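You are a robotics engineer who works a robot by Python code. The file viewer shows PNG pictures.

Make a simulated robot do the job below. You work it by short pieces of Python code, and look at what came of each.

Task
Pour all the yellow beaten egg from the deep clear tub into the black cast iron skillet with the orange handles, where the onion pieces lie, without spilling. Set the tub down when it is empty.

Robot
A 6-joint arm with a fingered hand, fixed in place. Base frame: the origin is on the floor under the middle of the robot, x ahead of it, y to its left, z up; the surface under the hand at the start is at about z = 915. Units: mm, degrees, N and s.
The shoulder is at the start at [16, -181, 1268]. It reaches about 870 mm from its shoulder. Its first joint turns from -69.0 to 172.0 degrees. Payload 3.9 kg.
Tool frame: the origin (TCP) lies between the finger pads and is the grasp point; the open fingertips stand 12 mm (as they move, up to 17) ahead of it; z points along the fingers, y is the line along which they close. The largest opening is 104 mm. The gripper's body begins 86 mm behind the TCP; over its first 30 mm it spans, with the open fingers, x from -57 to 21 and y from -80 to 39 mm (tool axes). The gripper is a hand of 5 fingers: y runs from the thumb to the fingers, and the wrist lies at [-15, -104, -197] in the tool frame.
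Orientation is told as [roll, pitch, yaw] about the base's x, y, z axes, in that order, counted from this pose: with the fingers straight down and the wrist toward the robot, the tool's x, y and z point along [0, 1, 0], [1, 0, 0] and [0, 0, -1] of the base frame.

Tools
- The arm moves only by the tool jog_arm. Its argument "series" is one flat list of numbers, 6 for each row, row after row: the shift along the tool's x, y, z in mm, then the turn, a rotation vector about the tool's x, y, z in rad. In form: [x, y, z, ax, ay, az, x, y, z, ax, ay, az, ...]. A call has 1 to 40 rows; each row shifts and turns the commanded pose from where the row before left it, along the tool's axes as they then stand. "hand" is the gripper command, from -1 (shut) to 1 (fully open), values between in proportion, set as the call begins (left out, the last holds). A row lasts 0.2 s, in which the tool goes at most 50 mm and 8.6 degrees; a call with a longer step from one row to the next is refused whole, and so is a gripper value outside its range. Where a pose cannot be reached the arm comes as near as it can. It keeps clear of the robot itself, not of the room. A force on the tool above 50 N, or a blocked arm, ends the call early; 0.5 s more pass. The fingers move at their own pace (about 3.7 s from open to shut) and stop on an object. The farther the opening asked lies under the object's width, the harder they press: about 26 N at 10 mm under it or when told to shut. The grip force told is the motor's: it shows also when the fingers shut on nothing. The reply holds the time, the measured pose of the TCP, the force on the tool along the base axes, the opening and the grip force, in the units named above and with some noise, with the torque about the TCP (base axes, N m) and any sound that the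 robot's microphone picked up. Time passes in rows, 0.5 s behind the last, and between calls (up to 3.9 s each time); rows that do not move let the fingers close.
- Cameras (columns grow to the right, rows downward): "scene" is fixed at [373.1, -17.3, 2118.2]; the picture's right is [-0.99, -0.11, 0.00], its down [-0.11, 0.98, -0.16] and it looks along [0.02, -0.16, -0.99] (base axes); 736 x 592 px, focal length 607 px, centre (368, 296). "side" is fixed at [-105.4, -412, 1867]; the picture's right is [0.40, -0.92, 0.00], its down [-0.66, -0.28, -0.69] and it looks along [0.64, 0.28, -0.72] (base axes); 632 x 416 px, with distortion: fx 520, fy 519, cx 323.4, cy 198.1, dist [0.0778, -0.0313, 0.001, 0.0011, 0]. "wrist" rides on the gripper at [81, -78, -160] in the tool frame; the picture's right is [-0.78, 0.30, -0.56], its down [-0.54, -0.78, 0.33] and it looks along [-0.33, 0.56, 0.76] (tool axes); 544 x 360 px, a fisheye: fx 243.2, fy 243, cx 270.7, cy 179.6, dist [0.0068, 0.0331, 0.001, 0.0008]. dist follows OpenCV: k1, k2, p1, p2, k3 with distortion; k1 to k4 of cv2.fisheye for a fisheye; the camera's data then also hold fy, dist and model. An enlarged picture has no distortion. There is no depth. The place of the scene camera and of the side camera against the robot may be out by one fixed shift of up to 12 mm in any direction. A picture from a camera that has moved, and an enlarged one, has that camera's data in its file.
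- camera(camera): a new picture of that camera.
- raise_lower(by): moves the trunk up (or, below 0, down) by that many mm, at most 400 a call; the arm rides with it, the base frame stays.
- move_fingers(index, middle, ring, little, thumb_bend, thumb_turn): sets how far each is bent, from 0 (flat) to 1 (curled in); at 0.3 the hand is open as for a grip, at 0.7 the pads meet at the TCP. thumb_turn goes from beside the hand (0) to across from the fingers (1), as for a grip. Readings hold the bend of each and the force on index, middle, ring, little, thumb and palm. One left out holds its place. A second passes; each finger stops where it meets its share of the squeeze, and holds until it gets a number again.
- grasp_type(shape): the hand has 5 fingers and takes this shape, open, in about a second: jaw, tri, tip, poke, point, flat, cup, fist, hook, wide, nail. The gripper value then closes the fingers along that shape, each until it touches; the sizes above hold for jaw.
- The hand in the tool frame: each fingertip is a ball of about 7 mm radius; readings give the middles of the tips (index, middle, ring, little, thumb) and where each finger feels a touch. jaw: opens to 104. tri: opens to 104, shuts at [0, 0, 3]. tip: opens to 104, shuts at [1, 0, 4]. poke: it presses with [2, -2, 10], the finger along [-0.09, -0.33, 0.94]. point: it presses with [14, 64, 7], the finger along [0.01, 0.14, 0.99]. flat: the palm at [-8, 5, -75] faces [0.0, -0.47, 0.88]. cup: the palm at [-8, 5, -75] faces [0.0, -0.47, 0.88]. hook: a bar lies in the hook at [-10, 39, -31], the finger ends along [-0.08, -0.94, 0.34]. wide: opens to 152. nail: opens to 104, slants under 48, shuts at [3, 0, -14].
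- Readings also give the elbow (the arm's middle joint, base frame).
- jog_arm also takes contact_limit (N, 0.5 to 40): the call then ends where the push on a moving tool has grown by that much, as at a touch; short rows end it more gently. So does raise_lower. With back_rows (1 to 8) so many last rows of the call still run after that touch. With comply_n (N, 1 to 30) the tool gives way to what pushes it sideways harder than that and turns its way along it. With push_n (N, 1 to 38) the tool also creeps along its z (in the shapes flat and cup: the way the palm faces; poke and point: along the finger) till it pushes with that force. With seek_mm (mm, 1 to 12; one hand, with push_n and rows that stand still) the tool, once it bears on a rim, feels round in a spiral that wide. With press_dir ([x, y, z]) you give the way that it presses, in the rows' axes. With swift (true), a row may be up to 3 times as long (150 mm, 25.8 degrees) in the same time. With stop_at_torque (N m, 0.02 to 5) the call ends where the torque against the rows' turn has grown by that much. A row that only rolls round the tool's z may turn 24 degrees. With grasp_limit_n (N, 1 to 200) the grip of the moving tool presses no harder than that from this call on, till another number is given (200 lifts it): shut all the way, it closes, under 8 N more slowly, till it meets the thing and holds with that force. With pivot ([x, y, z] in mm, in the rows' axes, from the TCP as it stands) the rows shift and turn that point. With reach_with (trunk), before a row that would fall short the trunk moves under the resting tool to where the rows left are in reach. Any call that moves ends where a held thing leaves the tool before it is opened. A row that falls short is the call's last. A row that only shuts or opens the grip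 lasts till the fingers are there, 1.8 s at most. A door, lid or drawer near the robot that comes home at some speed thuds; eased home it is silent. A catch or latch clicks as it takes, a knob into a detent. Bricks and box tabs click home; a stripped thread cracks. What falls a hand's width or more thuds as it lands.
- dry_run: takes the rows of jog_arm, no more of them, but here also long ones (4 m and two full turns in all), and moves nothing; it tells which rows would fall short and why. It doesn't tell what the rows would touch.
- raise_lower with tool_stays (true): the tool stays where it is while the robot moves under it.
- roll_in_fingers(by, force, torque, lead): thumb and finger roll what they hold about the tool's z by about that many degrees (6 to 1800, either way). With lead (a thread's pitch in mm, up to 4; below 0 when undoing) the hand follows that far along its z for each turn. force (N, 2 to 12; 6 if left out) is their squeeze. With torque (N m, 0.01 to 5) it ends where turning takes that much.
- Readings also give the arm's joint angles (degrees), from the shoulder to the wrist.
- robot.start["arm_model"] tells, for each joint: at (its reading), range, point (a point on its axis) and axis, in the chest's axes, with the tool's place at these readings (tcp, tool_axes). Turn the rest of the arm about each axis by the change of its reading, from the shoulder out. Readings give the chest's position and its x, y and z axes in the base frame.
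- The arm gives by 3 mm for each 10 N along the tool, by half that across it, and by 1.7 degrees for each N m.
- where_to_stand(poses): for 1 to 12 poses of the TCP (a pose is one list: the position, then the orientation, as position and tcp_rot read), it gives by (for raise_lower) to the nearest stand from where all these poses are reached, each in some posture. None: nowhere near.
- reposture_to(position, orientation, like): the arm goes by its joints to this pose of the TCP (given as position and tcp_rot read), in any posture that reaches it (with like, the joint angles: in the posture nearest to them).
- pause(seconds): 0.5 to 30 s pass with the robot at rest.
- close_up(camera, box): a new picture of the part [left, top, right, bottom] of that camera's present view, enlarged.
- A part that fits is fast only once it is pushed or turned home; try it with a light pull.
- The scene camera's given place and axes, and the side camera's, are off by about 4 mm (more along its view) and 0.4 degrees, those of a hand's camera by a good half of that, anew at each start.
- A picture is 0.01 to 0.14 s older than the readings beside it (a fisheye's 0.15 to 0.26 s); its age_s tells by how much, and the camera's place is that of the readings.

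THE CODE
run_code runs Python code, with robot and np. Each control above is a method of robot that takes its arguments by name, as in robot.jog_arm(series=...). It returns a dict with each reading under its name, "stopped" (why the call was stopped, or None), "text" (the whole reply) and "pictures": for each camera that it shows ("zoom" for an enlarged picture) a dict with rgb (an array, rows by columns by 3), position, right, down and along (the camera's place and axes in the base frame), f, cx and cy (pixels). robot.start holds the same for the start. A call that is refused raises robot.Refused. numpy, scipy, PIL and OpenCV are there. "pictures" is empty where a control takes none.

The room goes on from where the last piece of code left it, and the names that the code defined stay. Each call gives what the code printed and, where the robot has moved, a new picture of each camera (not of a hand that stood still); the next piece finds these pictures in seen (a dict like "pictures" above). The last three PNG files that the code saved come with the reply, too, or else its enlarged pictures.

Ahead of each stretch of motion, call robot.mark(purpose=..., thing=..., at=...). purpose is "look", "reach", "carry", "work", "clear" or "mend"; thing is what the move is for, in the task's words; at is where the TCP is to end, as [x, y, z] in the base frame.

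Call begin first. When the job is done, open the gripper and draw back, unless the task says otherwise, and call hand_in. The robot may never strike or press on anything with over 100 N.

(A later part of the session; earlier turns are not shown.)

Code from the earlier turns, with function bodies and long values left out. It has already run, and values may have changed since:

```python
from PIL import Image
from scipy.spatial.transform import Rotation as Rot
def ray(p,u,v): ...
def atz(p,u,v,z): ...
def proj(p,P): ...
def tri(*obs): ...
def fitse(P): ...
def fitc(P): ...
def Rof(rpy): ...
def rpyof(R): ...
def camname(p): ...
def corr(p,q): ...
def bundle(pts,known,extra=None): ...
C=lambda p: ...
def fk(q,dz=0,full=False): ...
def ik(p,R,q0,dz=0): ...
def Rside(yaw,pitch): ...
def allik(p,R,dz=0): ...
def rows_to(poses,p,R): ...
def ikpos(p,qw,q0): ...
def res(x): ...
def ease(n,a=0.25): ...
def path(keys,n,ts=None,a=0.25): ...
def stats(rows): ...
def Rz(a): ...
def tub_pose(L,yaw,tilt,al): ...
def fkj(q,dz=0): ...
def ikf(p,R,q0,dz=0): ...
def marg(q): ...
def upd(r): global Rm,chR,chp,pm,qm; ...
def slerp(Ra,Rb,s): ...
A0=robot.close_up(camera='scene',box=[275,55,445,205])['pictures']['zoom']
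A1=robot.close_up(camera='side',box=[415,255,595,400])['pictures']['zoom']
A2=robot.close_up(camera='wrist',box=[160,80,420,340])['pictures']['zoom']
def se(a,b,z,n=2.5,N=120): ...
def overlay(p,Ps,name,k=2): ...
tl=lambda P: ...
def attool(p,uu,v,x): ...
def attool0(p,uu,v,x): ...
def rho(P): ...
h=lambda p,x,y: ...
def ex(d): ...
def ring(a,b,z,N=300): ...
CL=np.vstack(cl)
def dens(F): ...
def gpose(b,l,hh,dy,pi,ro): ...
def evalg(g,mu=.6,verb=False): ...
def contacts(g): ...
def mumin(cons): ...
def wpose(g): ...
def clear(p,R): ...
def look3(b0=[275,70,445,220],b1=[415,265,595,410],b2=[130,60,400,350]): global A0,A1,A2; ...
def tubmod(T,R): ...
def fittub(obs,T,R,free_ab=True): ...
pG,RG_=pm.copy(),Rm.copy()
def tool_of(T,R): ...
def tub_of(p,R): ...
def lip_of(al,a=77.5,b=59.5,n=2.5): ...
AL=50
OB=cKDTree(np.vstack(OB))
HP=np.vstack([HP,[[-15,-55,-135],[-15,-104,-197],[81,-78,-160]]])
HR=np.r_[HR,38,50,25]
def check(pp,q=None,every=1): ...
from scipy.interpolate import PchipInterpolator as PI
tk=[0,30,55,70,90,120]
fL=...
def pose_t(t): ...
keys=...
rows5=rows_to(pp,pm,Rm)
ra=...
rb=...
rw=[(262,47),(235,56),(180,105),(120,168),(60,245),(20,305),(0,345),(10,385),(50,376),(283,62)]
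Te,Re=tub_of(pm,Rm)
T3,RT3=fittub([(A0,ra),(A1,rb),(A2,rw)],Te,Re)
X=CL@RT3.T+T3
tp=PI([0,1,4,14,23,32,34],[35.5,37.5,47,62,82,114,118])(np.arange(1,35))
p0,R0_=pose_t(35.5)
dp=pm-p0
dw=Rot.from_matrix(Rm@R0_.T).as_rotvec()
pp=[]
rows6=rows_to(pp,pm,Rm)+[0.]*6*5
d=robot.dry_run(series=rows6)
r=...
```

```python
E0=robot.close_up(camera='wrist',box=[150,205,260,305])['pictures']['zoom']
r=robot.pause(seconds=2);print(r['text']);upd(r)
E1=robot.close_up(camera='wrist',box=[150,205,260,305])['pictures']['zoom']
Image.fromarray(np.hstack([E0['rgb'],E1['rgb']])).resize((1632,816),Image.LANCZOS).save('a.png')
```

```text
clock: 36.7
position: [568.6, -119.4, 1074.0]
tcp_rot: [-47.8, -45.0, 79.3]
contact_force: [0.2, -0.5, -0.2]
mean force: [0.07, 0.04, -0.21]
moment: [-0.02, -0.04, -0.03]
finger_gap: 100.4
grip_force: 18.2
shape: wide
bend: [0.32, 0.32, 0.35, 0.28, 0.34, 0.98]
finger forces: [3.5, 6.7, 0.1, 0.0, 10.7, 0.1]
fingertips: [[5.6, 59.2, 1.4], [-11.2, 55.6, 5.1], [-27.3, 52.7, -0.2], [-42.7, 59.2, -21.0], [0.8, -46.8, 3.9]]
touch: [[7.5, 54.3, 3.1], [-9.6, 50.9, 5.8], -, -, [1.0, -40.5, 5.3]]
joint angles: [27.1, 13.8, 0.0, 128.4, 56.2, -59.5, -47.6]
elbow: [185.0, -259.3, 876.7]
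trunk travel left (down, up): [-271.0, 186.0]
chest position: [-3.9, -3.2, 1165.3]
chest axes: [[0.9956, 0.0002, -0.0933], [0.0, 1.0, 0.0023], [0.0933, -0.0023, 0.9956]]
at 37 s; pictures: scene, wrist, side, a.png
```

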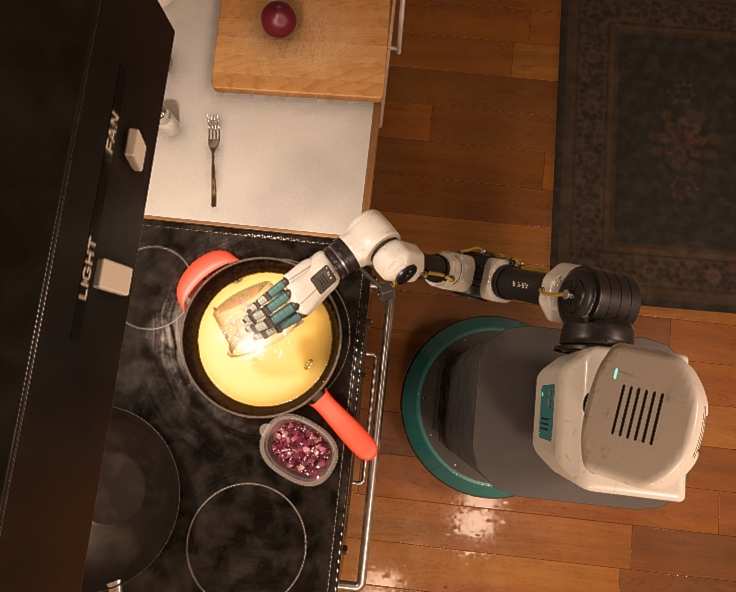

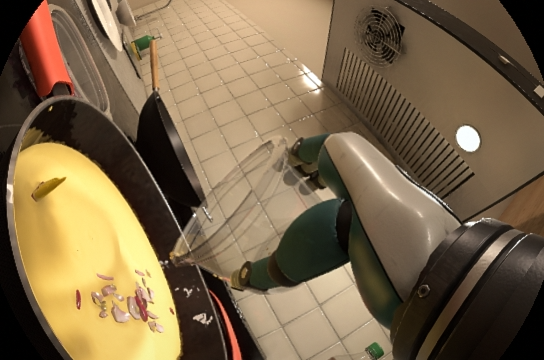

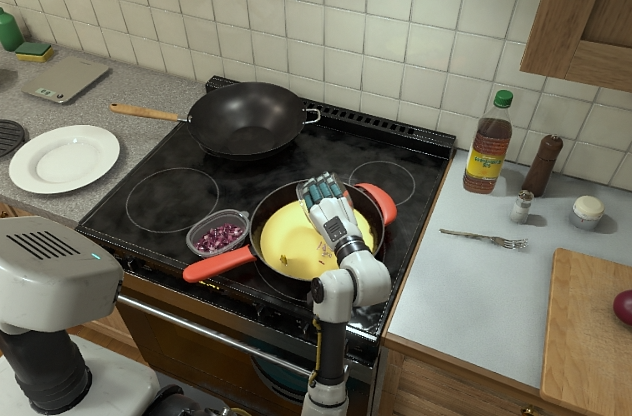

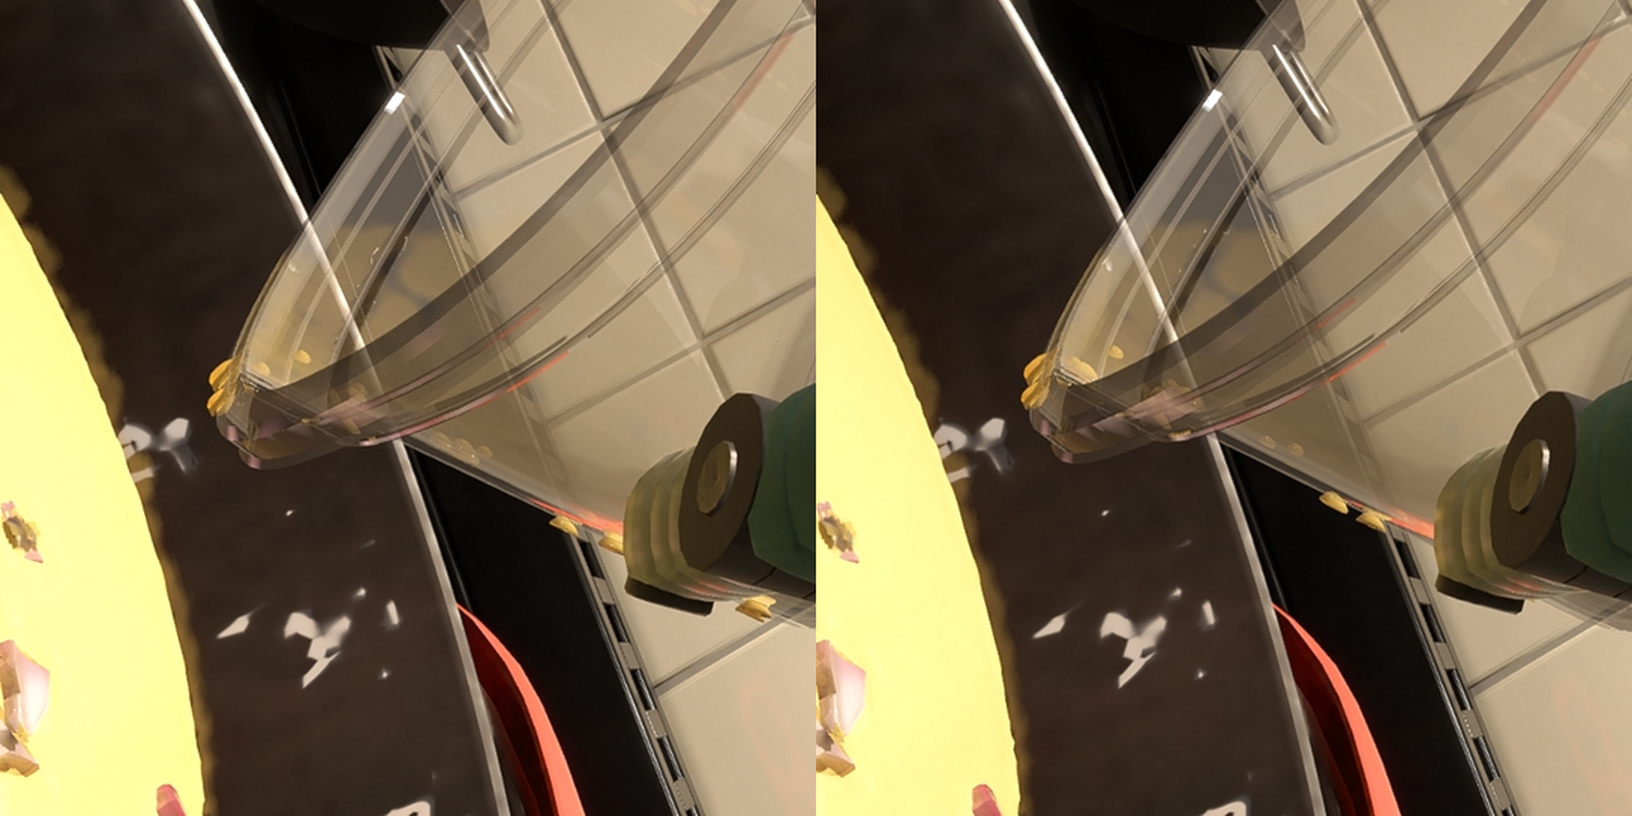

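```python
TP=np.array([509.,-494,914]);RTP=Rz(-14)
pP,RP=tool_of(TP,RTP);print(pP,rpyof(RP))
X=HP@RP.T+pP
for x,rr in zip(X,HR):
    d=np.hypot(max(0,418-x[0]),max(0,x[2]-915))-rr
    if d<10:print(x,rr.round(1),round(d,1))
keys=[(pm,Rm),pose_t(90),pose_t(60),pose_t(30),tool_of(*tub_pose([625,-180,1086],50,5,AL)),tool_of(np.array([585,-360,1003.]),Rz(20)),tool_of(np.array([525,-470,972.]),Rz(-8)),tool_of(TP+[0,0,18],RTP)]
pp=path(keys,36,a=.15);rows7=rows_to(pp,pm,Rm);print(stats(rows7));check(pp,every=3)
print(robot.dry_run(series=rows7)['text'])
```

```text
[ 488.4 -479.5  963.2] [  89.3   -4.3 -110.8]
[ 403.3 -479.5  920.3] 10.0 5.6
[ 406.3 -483.8  920.7] 9.8 3.2
[ 409.3 -488.2  921. ] 9.7 0.9
[ 412.3 -492.5  921.3] 9.5 -1.0
[ 415.2 -496.8  921.7] 9.3 -2.1
[ 418.2 -501.1  922. ] 9.2 -2.2
[ 421.2 -505.5  922.4] 9.0 -1.6
[ 423.7 -507.8  922.6] 8.8 -1.3
[ 426.2 -510.2  922.8] 8.7 -0.9
[ 428.7 -512.6  923. ] 8.5 -0.5
[ 431.2 -514.9  923.3] 8.3 -0.1
[ 433.7 -517.3  923.5] 8.2 0.3
[ 436.2 -519.6  923.7] 8.0 0.7
[ 438.2 -521.1  923.9] 7.8 1.0
[ 440.3 -522.6  924. ] 7.7 1.4
[ 442.3 -524.1  924.2] 7.5 1.7
[ 444.4 -525.6  924.3] 7.3 2.0
[ 446.5 -527.1  924.5] 7.2 2.3
[ 448.5 -528.6  924.7] 7.0 2.7
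[ 399.4 -433.4  915.4] 12.0 6.6
[ 401.6 -450.2  916.4] 12.0 4.5
[ 406.4 -471.2  917.6] 12.0 -0.1
[ 404.9 -483.5  918.5] 12.0 1.5
[ 381.2 -381.1  945.7] 38.0 9.9
(36, np.float64(20.3), np.float64(6.7))
0 [ 27.3  14.  127.7  56.3 -59.  -46.9] 0.0 lip [606.5 -98.7 987.1] tilt 117.0 tubcl 92.0 low 986.0 handcl 86.0 fore z 1117.0 1085.0
3 [ 27.3  16.1 125.3  55.1 -54.9 -34.8] 0.0 lip [ 608.1 -101.5  984.7] tilt 105.0 tubcl 71.0 low 983.0 handcl 77.0 fore z 1111.0 1080.0
6 [ 27.2  18.9 121.5  53.2 -49.7 -15.7] 0.0 lip [ 610.4 -104.4  987.1] tilt 86.0 tubcl 49.0 low 985.0 handcl 67.0 fore z 1101.0 1071.0
9 [ 26.5  21.9 117.9  52.7 -44.4   3.6] 0.0 lip [ 611.9 -106.3  999.5] tilt 67.0 tubcl 42.0 low 983.0 handcl 61.0 fore z 1088.0 1058.0
12 [ 25.5  22.9 116.4  48.1 -41.1  25.6] 0.0 lip [ 614.4 -109.7 1025.5] tilt 48.0 tubcl 41.0 low 982.0 handcl 65.0 fore z 1078.0 1053.0
15 [ 23.2  23.1 116.8  38.9 -38.7  51.1] 0.0 lip [ 618.3 -123.7 1057.2] tilt 29.0 tubcl 43.0 low 993.0 handcl 72.0 fore z 1065.0 1052.0
18 [ 18.7  23.9 117.6  25.5 -35.5  79.1] 0.0 lip [ 622.7 -158.9 1080.7] tilt 11.0 tubcl 36.0 low 1003.0 handcl 74.0 fore z 1043.0 1050.0
21 [ 14.   23.1 118.3   2.6 -35.1 105.8] 0.0 lip [ 628.  -210.4 1088.3] tilt 1.0 tubcl 32.0 low 1006.0 handcl 75.0 fore z 1017.0 1057.0
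24 [ 10.8  22.  117.6 -23.7 -40.2 126.9] 0.0 lip [ 629.1 -272.9 1086.3] tilt 0.0 tubcl 58.0 low 1003.0 handcl 86.0 fore z 996.0 1070.0
27 [  9.1  23.5 116.5 -41.  -50.6 140.9] 0.0 lip [ 618.5 -345.1 1084.5] tilt 0.0 tubcl 116.0 low 1002.0 handcl 120.0 fore z 984.0 1077.0
30 [  6.8  26.4 113.7 -50.5 -60.7 151.2] 0.0 lip [ 598.5 -414.5 1069. ] tilt 0.0 tubcl 173.0 low 986.0 handcl 141.0 fore z 963.0 1067.0
33 [  3.4  27.  107.6 -57.8 -64.5 161.8] 0.0 lip [ 581.8 -457.7 1027. ] tilt 0.0 tubcl 202.0 low 945.0 handcl 139.0 fore z 918.0 1028.0
35 [  2.8  26.7 105.7 -59.7 -65.  164.3] 0.0 lip [ 578.2 -466.2 1014.5] tilt 0.0 tubcl 206.0 low 932.0 handcl 140.0 fore z 905.0 1017.0
every row is in reach
fingertips at the last pose, as now bent (base frame): [[470.0, -535.0, 993.0], [473.0, -534.0, 975.0], [470.0, -531.0, 959.0], [447.0, -530.0, 944.0], [510.0, -437.0, 978.0]]
at 41 s; pictures: scene, wrist, side
```

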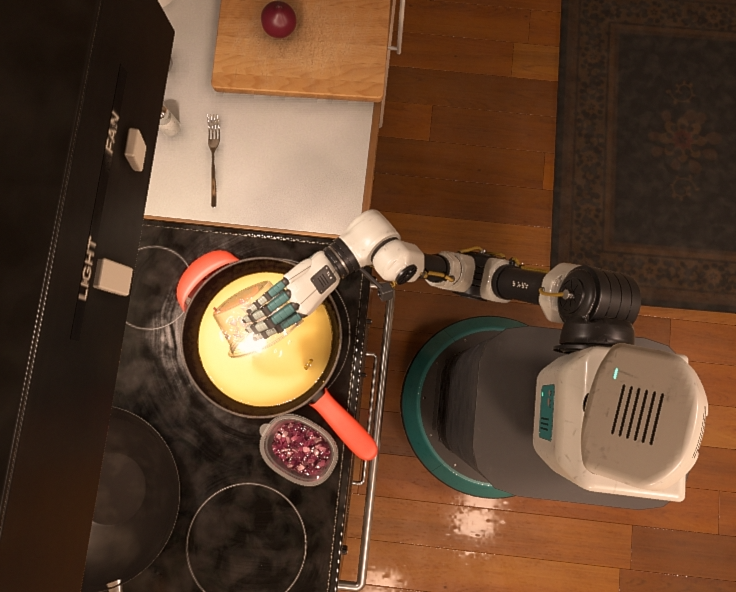

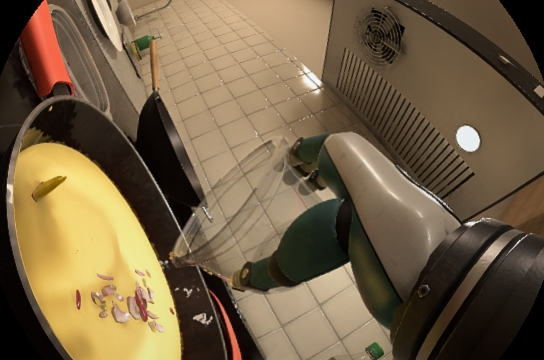

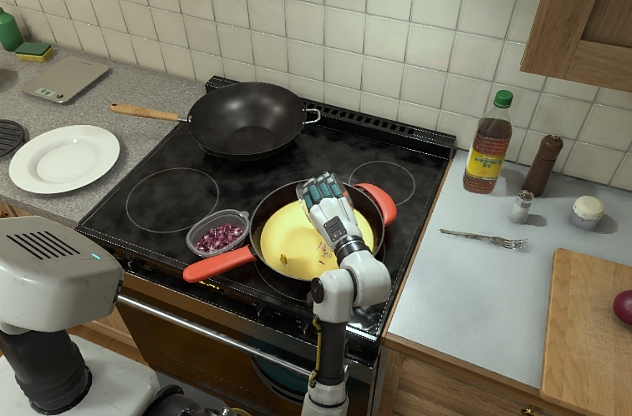

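```python
RP=slerp(RG_,RP,.3);pP=np.array([485.5,-480.5,963.])
keys[-1]=(pP+[0,0,18],RP)
pp=path(keys,34,a=.15);rows7=rows_to(pp,pm,Rm);print(stats(rows7))
robot.mark(purpose='carry',thing='deep clear tub',at=[float(x) for x in pP])
r=robot.jog_arm(series=rows7);print(r['text']);upd(r)
look3([285,80,405,190],[440,265,550,383],[150,110,360,320])
```

```text
(34, np.float64(21.5), np.float64(7.2))
clock: 47.8
position: [485.1, -481.1, 981.4]
tcp_rot: [85.6, -5.2, -110.6]
contact_force: [0.4, 0.2, -0.4]
moment: [0.02, 0.0, -0.02]
finger_gap: 100.6
grip_force: 17.9
shape: wide
bend: [0.32, 0.32, 0.36, 0.28, 0.34, 0.98]
finger forces: [2.9, 7.1, 0.7, 0.0, 11.0, 0.1]
fingertips: [[5.6, 59.2, 1.4], [-11.2, 55.6, 5.1], [-27.9, 52.1, 0.4], [-42.7, 59.2, -21.0], [-0.2, -46.7, 5.4]]
touch: [[6.7, 54.3, 2.2], [-10.3, 51.3, 6.8], [-26.8, 47.1, 2.2], -, [-0.8, -41.3, 5.1]]
joint angles: [2.7, 27.4, 0.0, 108.5, -55.6, -67.3, 158.1]
elbow: [51.2, -332.9, 868.5]
joints allow a turn about the tool's z of: [40.0, -120.0]
trunk travel left (down, up): [-271.0, 186.0]
chest position: [-5.5, -2.9, 1167.1]
chest axes: [[0.9957, 0.0003, -0.0926], [0.0, 1.0, 0.0031], [0.0926, -0.0031, 0.9957]]
at 48 s; pictures: scene, wrist, side, a.png, b.png, c.png
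```

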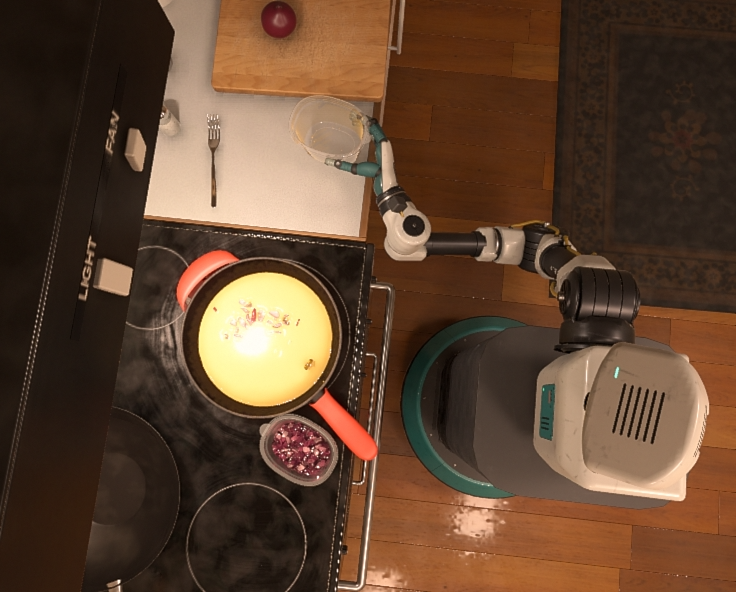

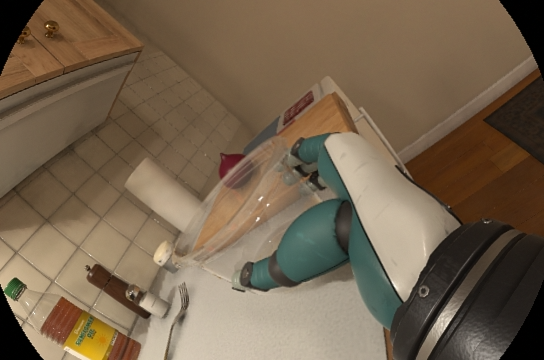

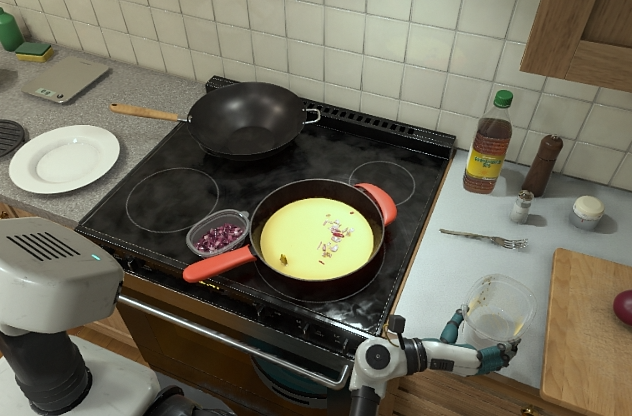

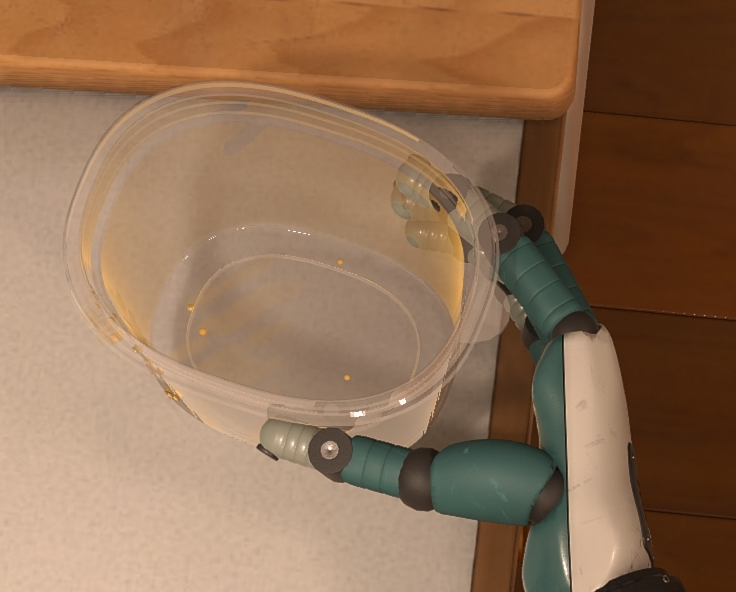

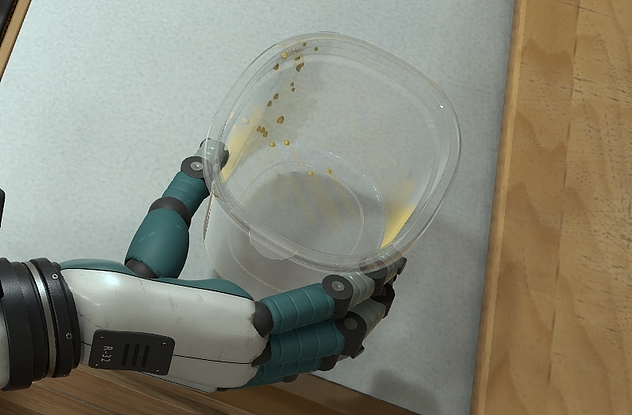

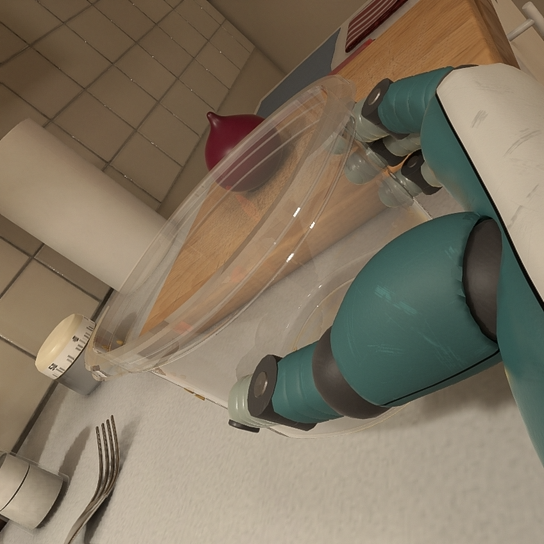

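```python
robot.mark(purpose='carry',thing='deep clear tub',at=[float(x) for x in pP])
r=robot.jog_arm(series=rows_to([(pm-[0,0,z],Rm) for z in (4,8,12,14.5,16.5,18,19.5)],pm,Rm),contact_limit=3);print(r['text']);upd(r)
look3([285,80,405,190],[440,265,550,383],[150,110,360,320])
```

```text
clock: 49.7
position: [485.4, -480.6, 962.6]
tcp_rot: [85.7, -5.1, -110.6]
contact_force: [-0.7, -0.8, -0.1]
moment: [-0.04, -0.02, 0.03]
finger_gap: 100.6
grip_force: 18.0
shape: wide
bend: [0.32, 0.33, 0.36, 0.28, 0.34, 0.98]
finger forces: [2.7, 6.6, 1.7, 0.1, 11.4, 0.0]
fingertips: [[6.6, 58.6, 2.2], [-11.5, 55.7, 5.0], [-27.1, 51.3, 1.4], [-42.7, 59.2, -21.0], [-0.2, -46.7, 5.4]]
touch: [[6.9, 52.5, 3.1], [-10.4, 51.2, 7.5], [-26.7, 45.9, 2.4], -, [0.1, -41.9, 4.9]]
joint angles: [1.5, 26.4, 0.0, 105.9, -58.1, -65.4, 161.6]
elbow: [43.9, -327.9, 867.1]
joints allow a turn about the tool's z of: [30.0, -130.0]
trunk travel left (down, up): [-271.0, 186.0]
chest position: [-5.6, -2.7, 1167.1]
chest axes: [[0.9957, 0.0003, -0.0925], [0.0, 1.0, 0.003], [0.0925, -0.003, 0.9957]]
at 50 s; pictures: scene, wrist, side, a.png, b.png, c.png
```

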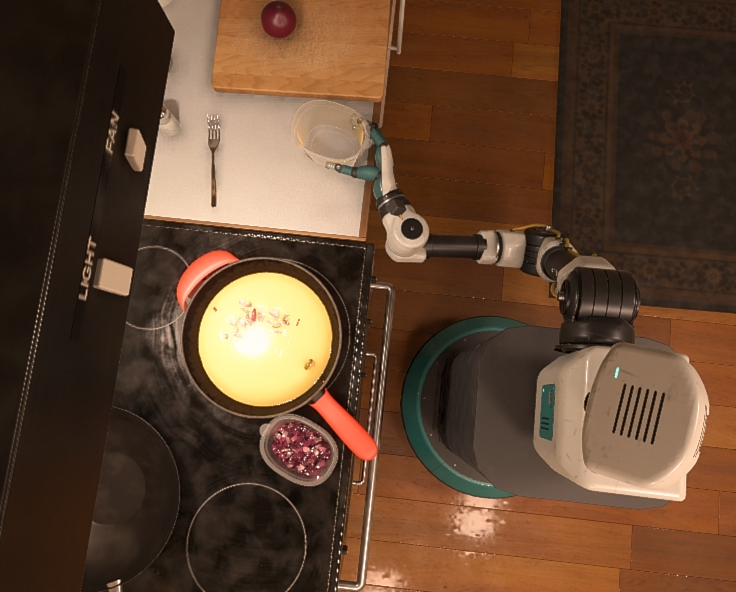

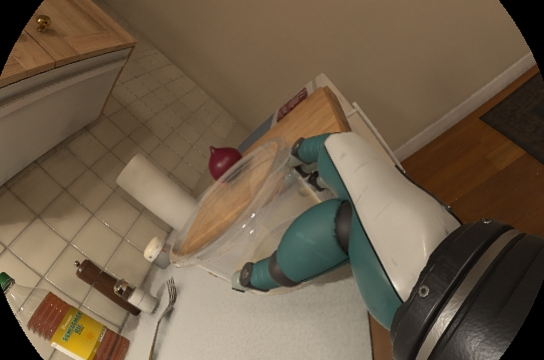

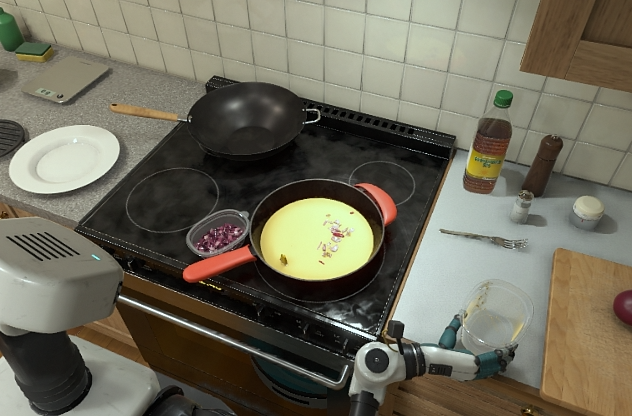

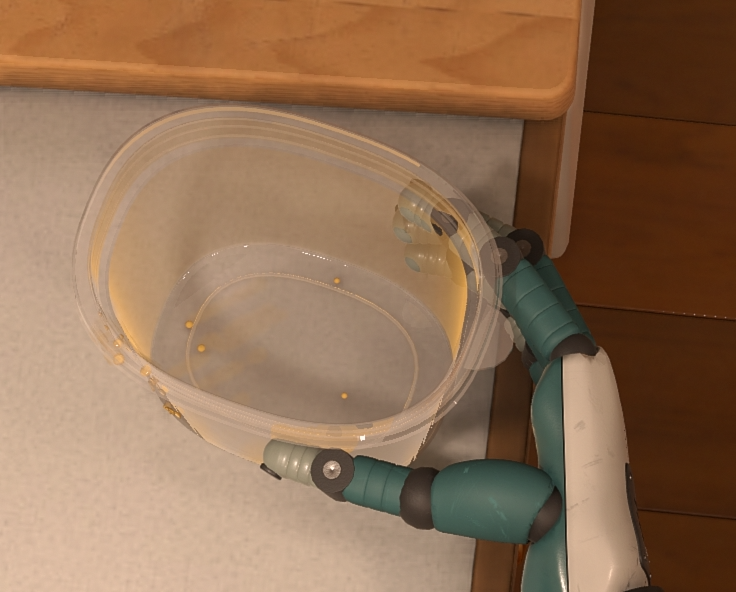

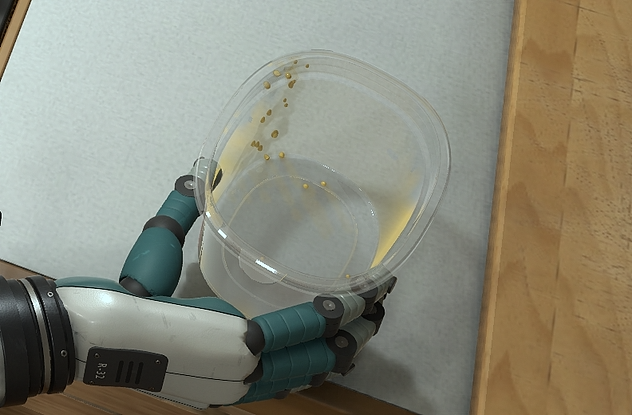

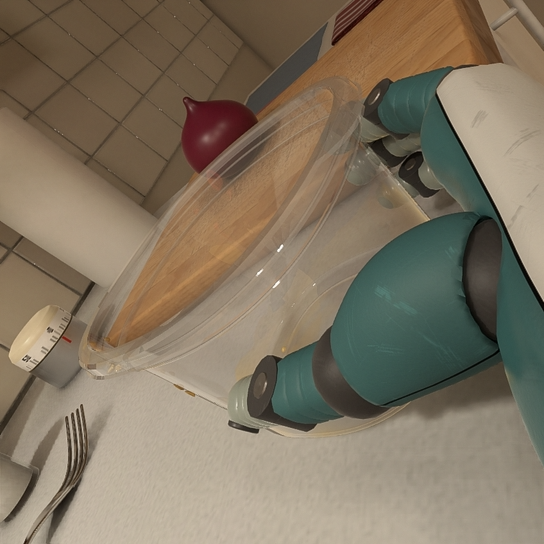

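```python
T0=np.array([510.5,-495,914.]);RT0=Rz(-15)
keys=[(pm,Rm),wpose((34,7,53,-8,5,-5)),wpose((42,8,72,-10,6,-6)),wpose((48,12,120,-13,7,-6)),wpose((55,22,200,-16,8,-6))]
pp=path(keys,12,a=.35);q=qm
for p,R in pp:
    q,e=ikf(p,R,q);print(q,round(e,1),p,clear(p,R))
rows8=rows_to(pp,pm,Rm);d=robot.dry_run(series=rows8);print(d['text'])
robot.mark(purpose='clear',thing='deep clear tub',at=[float(x) for x in pp[-1][0]])
r=robot.jog_arm(series=[0.]*6,hand=1);print(r['text'])
if d['text'].startswith('every row') and r['finger_gap']>140 and max(r['finger forces'])<.5:
    r=robot.jog_arm(series=rows8);print(r['text']);upd(r)
look3([150,70,420,440],[225,150,575,400],[130,110,400,360])
```

```text
[  2.   25.9 105.4 -58.3 -65.8 161.3] 0.0 [ 483.5 -480.3  963.7] ('index', np.float64(14.0))
[  2.5  25.1 106.6 -58.2 -68.  159.1] 0.0 [ 478.6 -479.2  968.1] ('index', np.float64(15.6))
[  3.3  24.7 108.8 -57.6 -70.5 155.4] 0.0 [ 473.4 -477.2  980.2] ('index', np.float64(16.3))
[  4.8  24.5 111.3 -56.8 -73.  150.9] 0.0 [ 469.9 -475.   997.6] ('thumb', np.float64(17.8))
[  7.   23.9 113.2 -56.  -75.6 146.7] 0.0 [ 468.1 -473.  1015.3] ('thumb', np.float64(23.8))
[  9.7  23.1 114.8 -55.5 -77.9 142.8] 0.0 [ 467.3 -471.1 1032.9] ('ring', np.float64(31.6))
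[ 12.4  22.4 116.2 -55.1 -80.  138.8] 0.0 [ 466.5 -468.9 1050.7] ('little', np.float64(40.8))
[ 15.3  21.6 117.4 -54.9 -81.8 134.7] 0.0 [ 465.6 -466.4 1068.7] ('little', np.float64(52.0))
[ 18.2  20.7 118.4 -55.  -83.4 130.7] 0.0 [ 464.7 -463.8 1086.2] ('little', np.float64(65.8))
[ 20.8  19.9 119.1 -55.1 -84.7 127.4] 0.0 [ 463.8 -461.6 1100.9] ('little', np.float64(78.5))
[ 22.6  19.3 119.5 -55.4 -85.4 125.2] 0.0 [ 463.3 -460.  1110.6] ('little', np.float64(87.2))
[ 23.2  19.1 119.6 -55.4 -85.7 124.4] 0.0 [ 463.1 -459.5 1114. ] ('little', np.float64(90.3))
every row is in reach
fingertips at the last pose, as now bent (base frame): [[437.0, -510.0, 1125.0], [438.0, -509.0, 1108.0], [434.0, -504.0, 1092.0], [409.0, -500.0, 1080.0], [491.0, -421.0, 1108.0]]
clock: 51.1
position: [485.4, -480.7, 962.7]
tcp_rot: [85.7, -5.2, -110.6]
contact_force: [0.7, 0.0, 0.5]
mean force: [0.13, -0.1, 0.32]
moment: [0.0, -0.02, -0.03]
finger_gap: 151.4
grip_force: 0.0
shape: wide
bend: [0.14, 0.16, 0.13, 0.01, 0.0, 1.0]
finger forces: [0.0, 0.0, 0.1, 0.1, 0.0, 0.1]
fingertips: [[6.9, 83.8, -14.2], [-11.0, 82.6, -13.8], [-28.1, 84.4, -16.6], [-45.2, 76.1, -36.0], [-0.3, -83.3, -15.1]]
joint angles: [1.5, 26.4, 0.0, 105.9, -58.0, -65.5, 161.5]
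elbow: [43.9, -327.9, 867.1]
joints allow a turn about the tool's z of: [30.0, -130.0]
trunk travel left (down, up): [-271.0, 186.0]
chest position: [-5.6, -2.8, 1167.1]
chest axes: [[0.9957, 0.0003, -0.0925], [0.0, 1.0, 0.0031], [0.0925, -0.003, 0.9957]]
clock: 53.9
position: [463.4, -458.8, 1113.8]
tcp_rot: [82.2, -6.0, -119.8]
contact_force: [-0.3, -0.5, -0.1]
moment: [0.0, 0.02, 0.01]
finger_gap: 151.7
grip_force: 0.1
shape: wide
bend: [0.14, 0.16, 0.13, 0.01, 0.0, 1.0]
finger forces: [0.1, 0.0, 0.1, 0.1, 0.1, 0.0]
fingertips: [[6.9, 83.8, -14.2], [-11.0, 82.6, -13.8], [-28.1, 84.4, -16.6], [-45.2, 76.1, -36.0], [-0.3, -83.3, -15.1]]
joint angles: [22.8, 19.3, 0.0, 120.6, -55.2, -85.7, 124.1]
elbow: [154.5, -290.0, 873.8]
joints allow a turn about the tool's z of: [50.0, -70.0]
trunk travel left (down, up): [-271.0, 186.0]
chest position: [-5.0, -2.4, 1167.1]
chest axes: [[0.9957, 0.0002, -0.093], [0.0, 1.0, 0.0027], [0.093, -0.0027, 0.9957]]
at 54 s; pictures: scene, wrist, side, a.png, b.png, c.png
```

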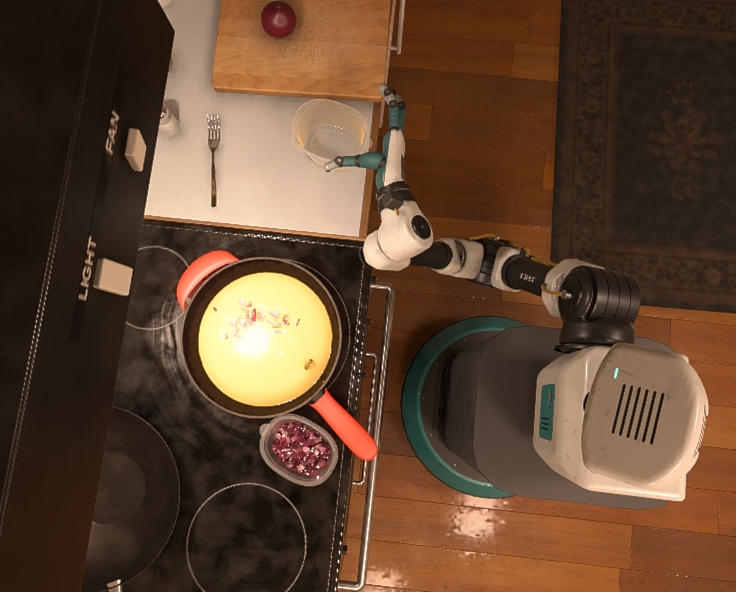

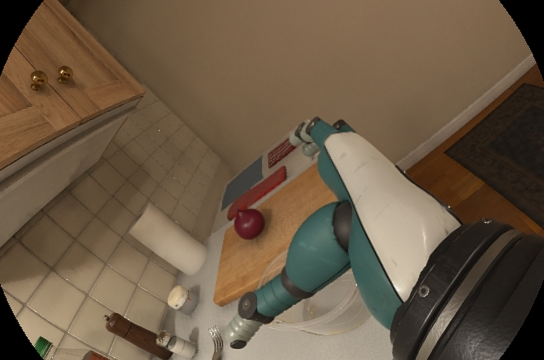

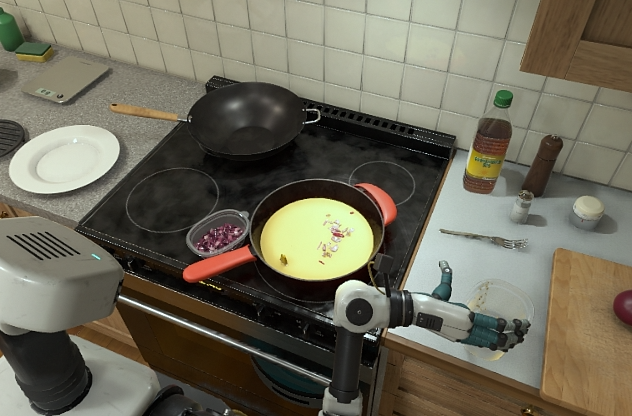

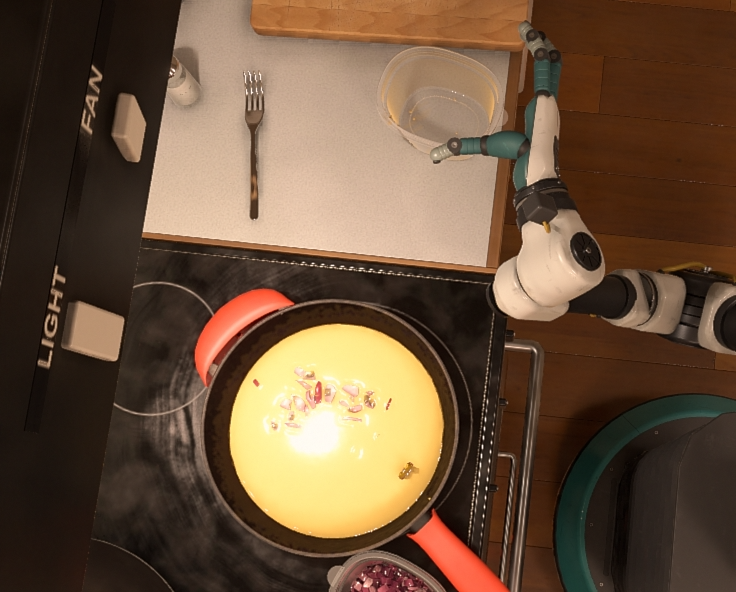

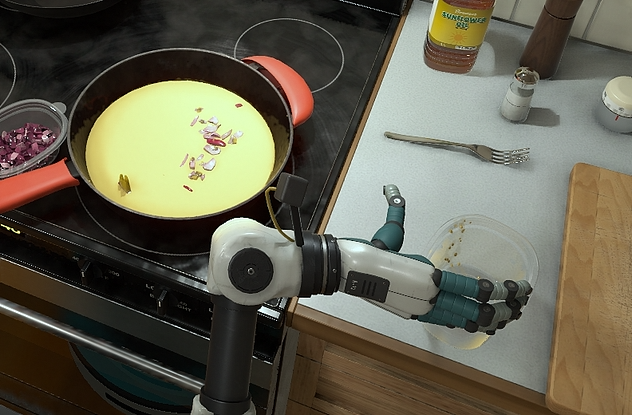

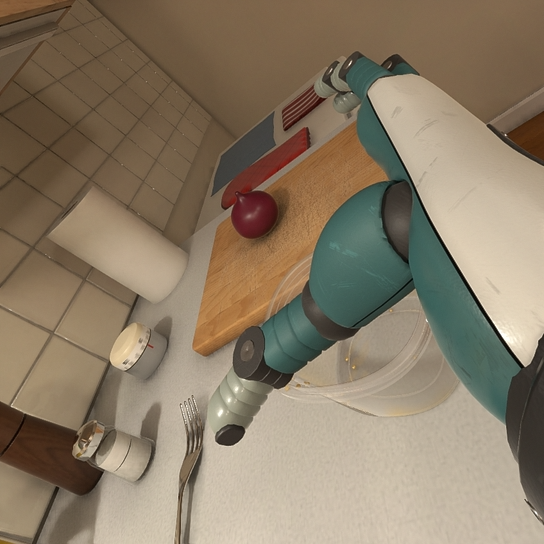

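Request:
hand_in()

```text
Handed in.
```

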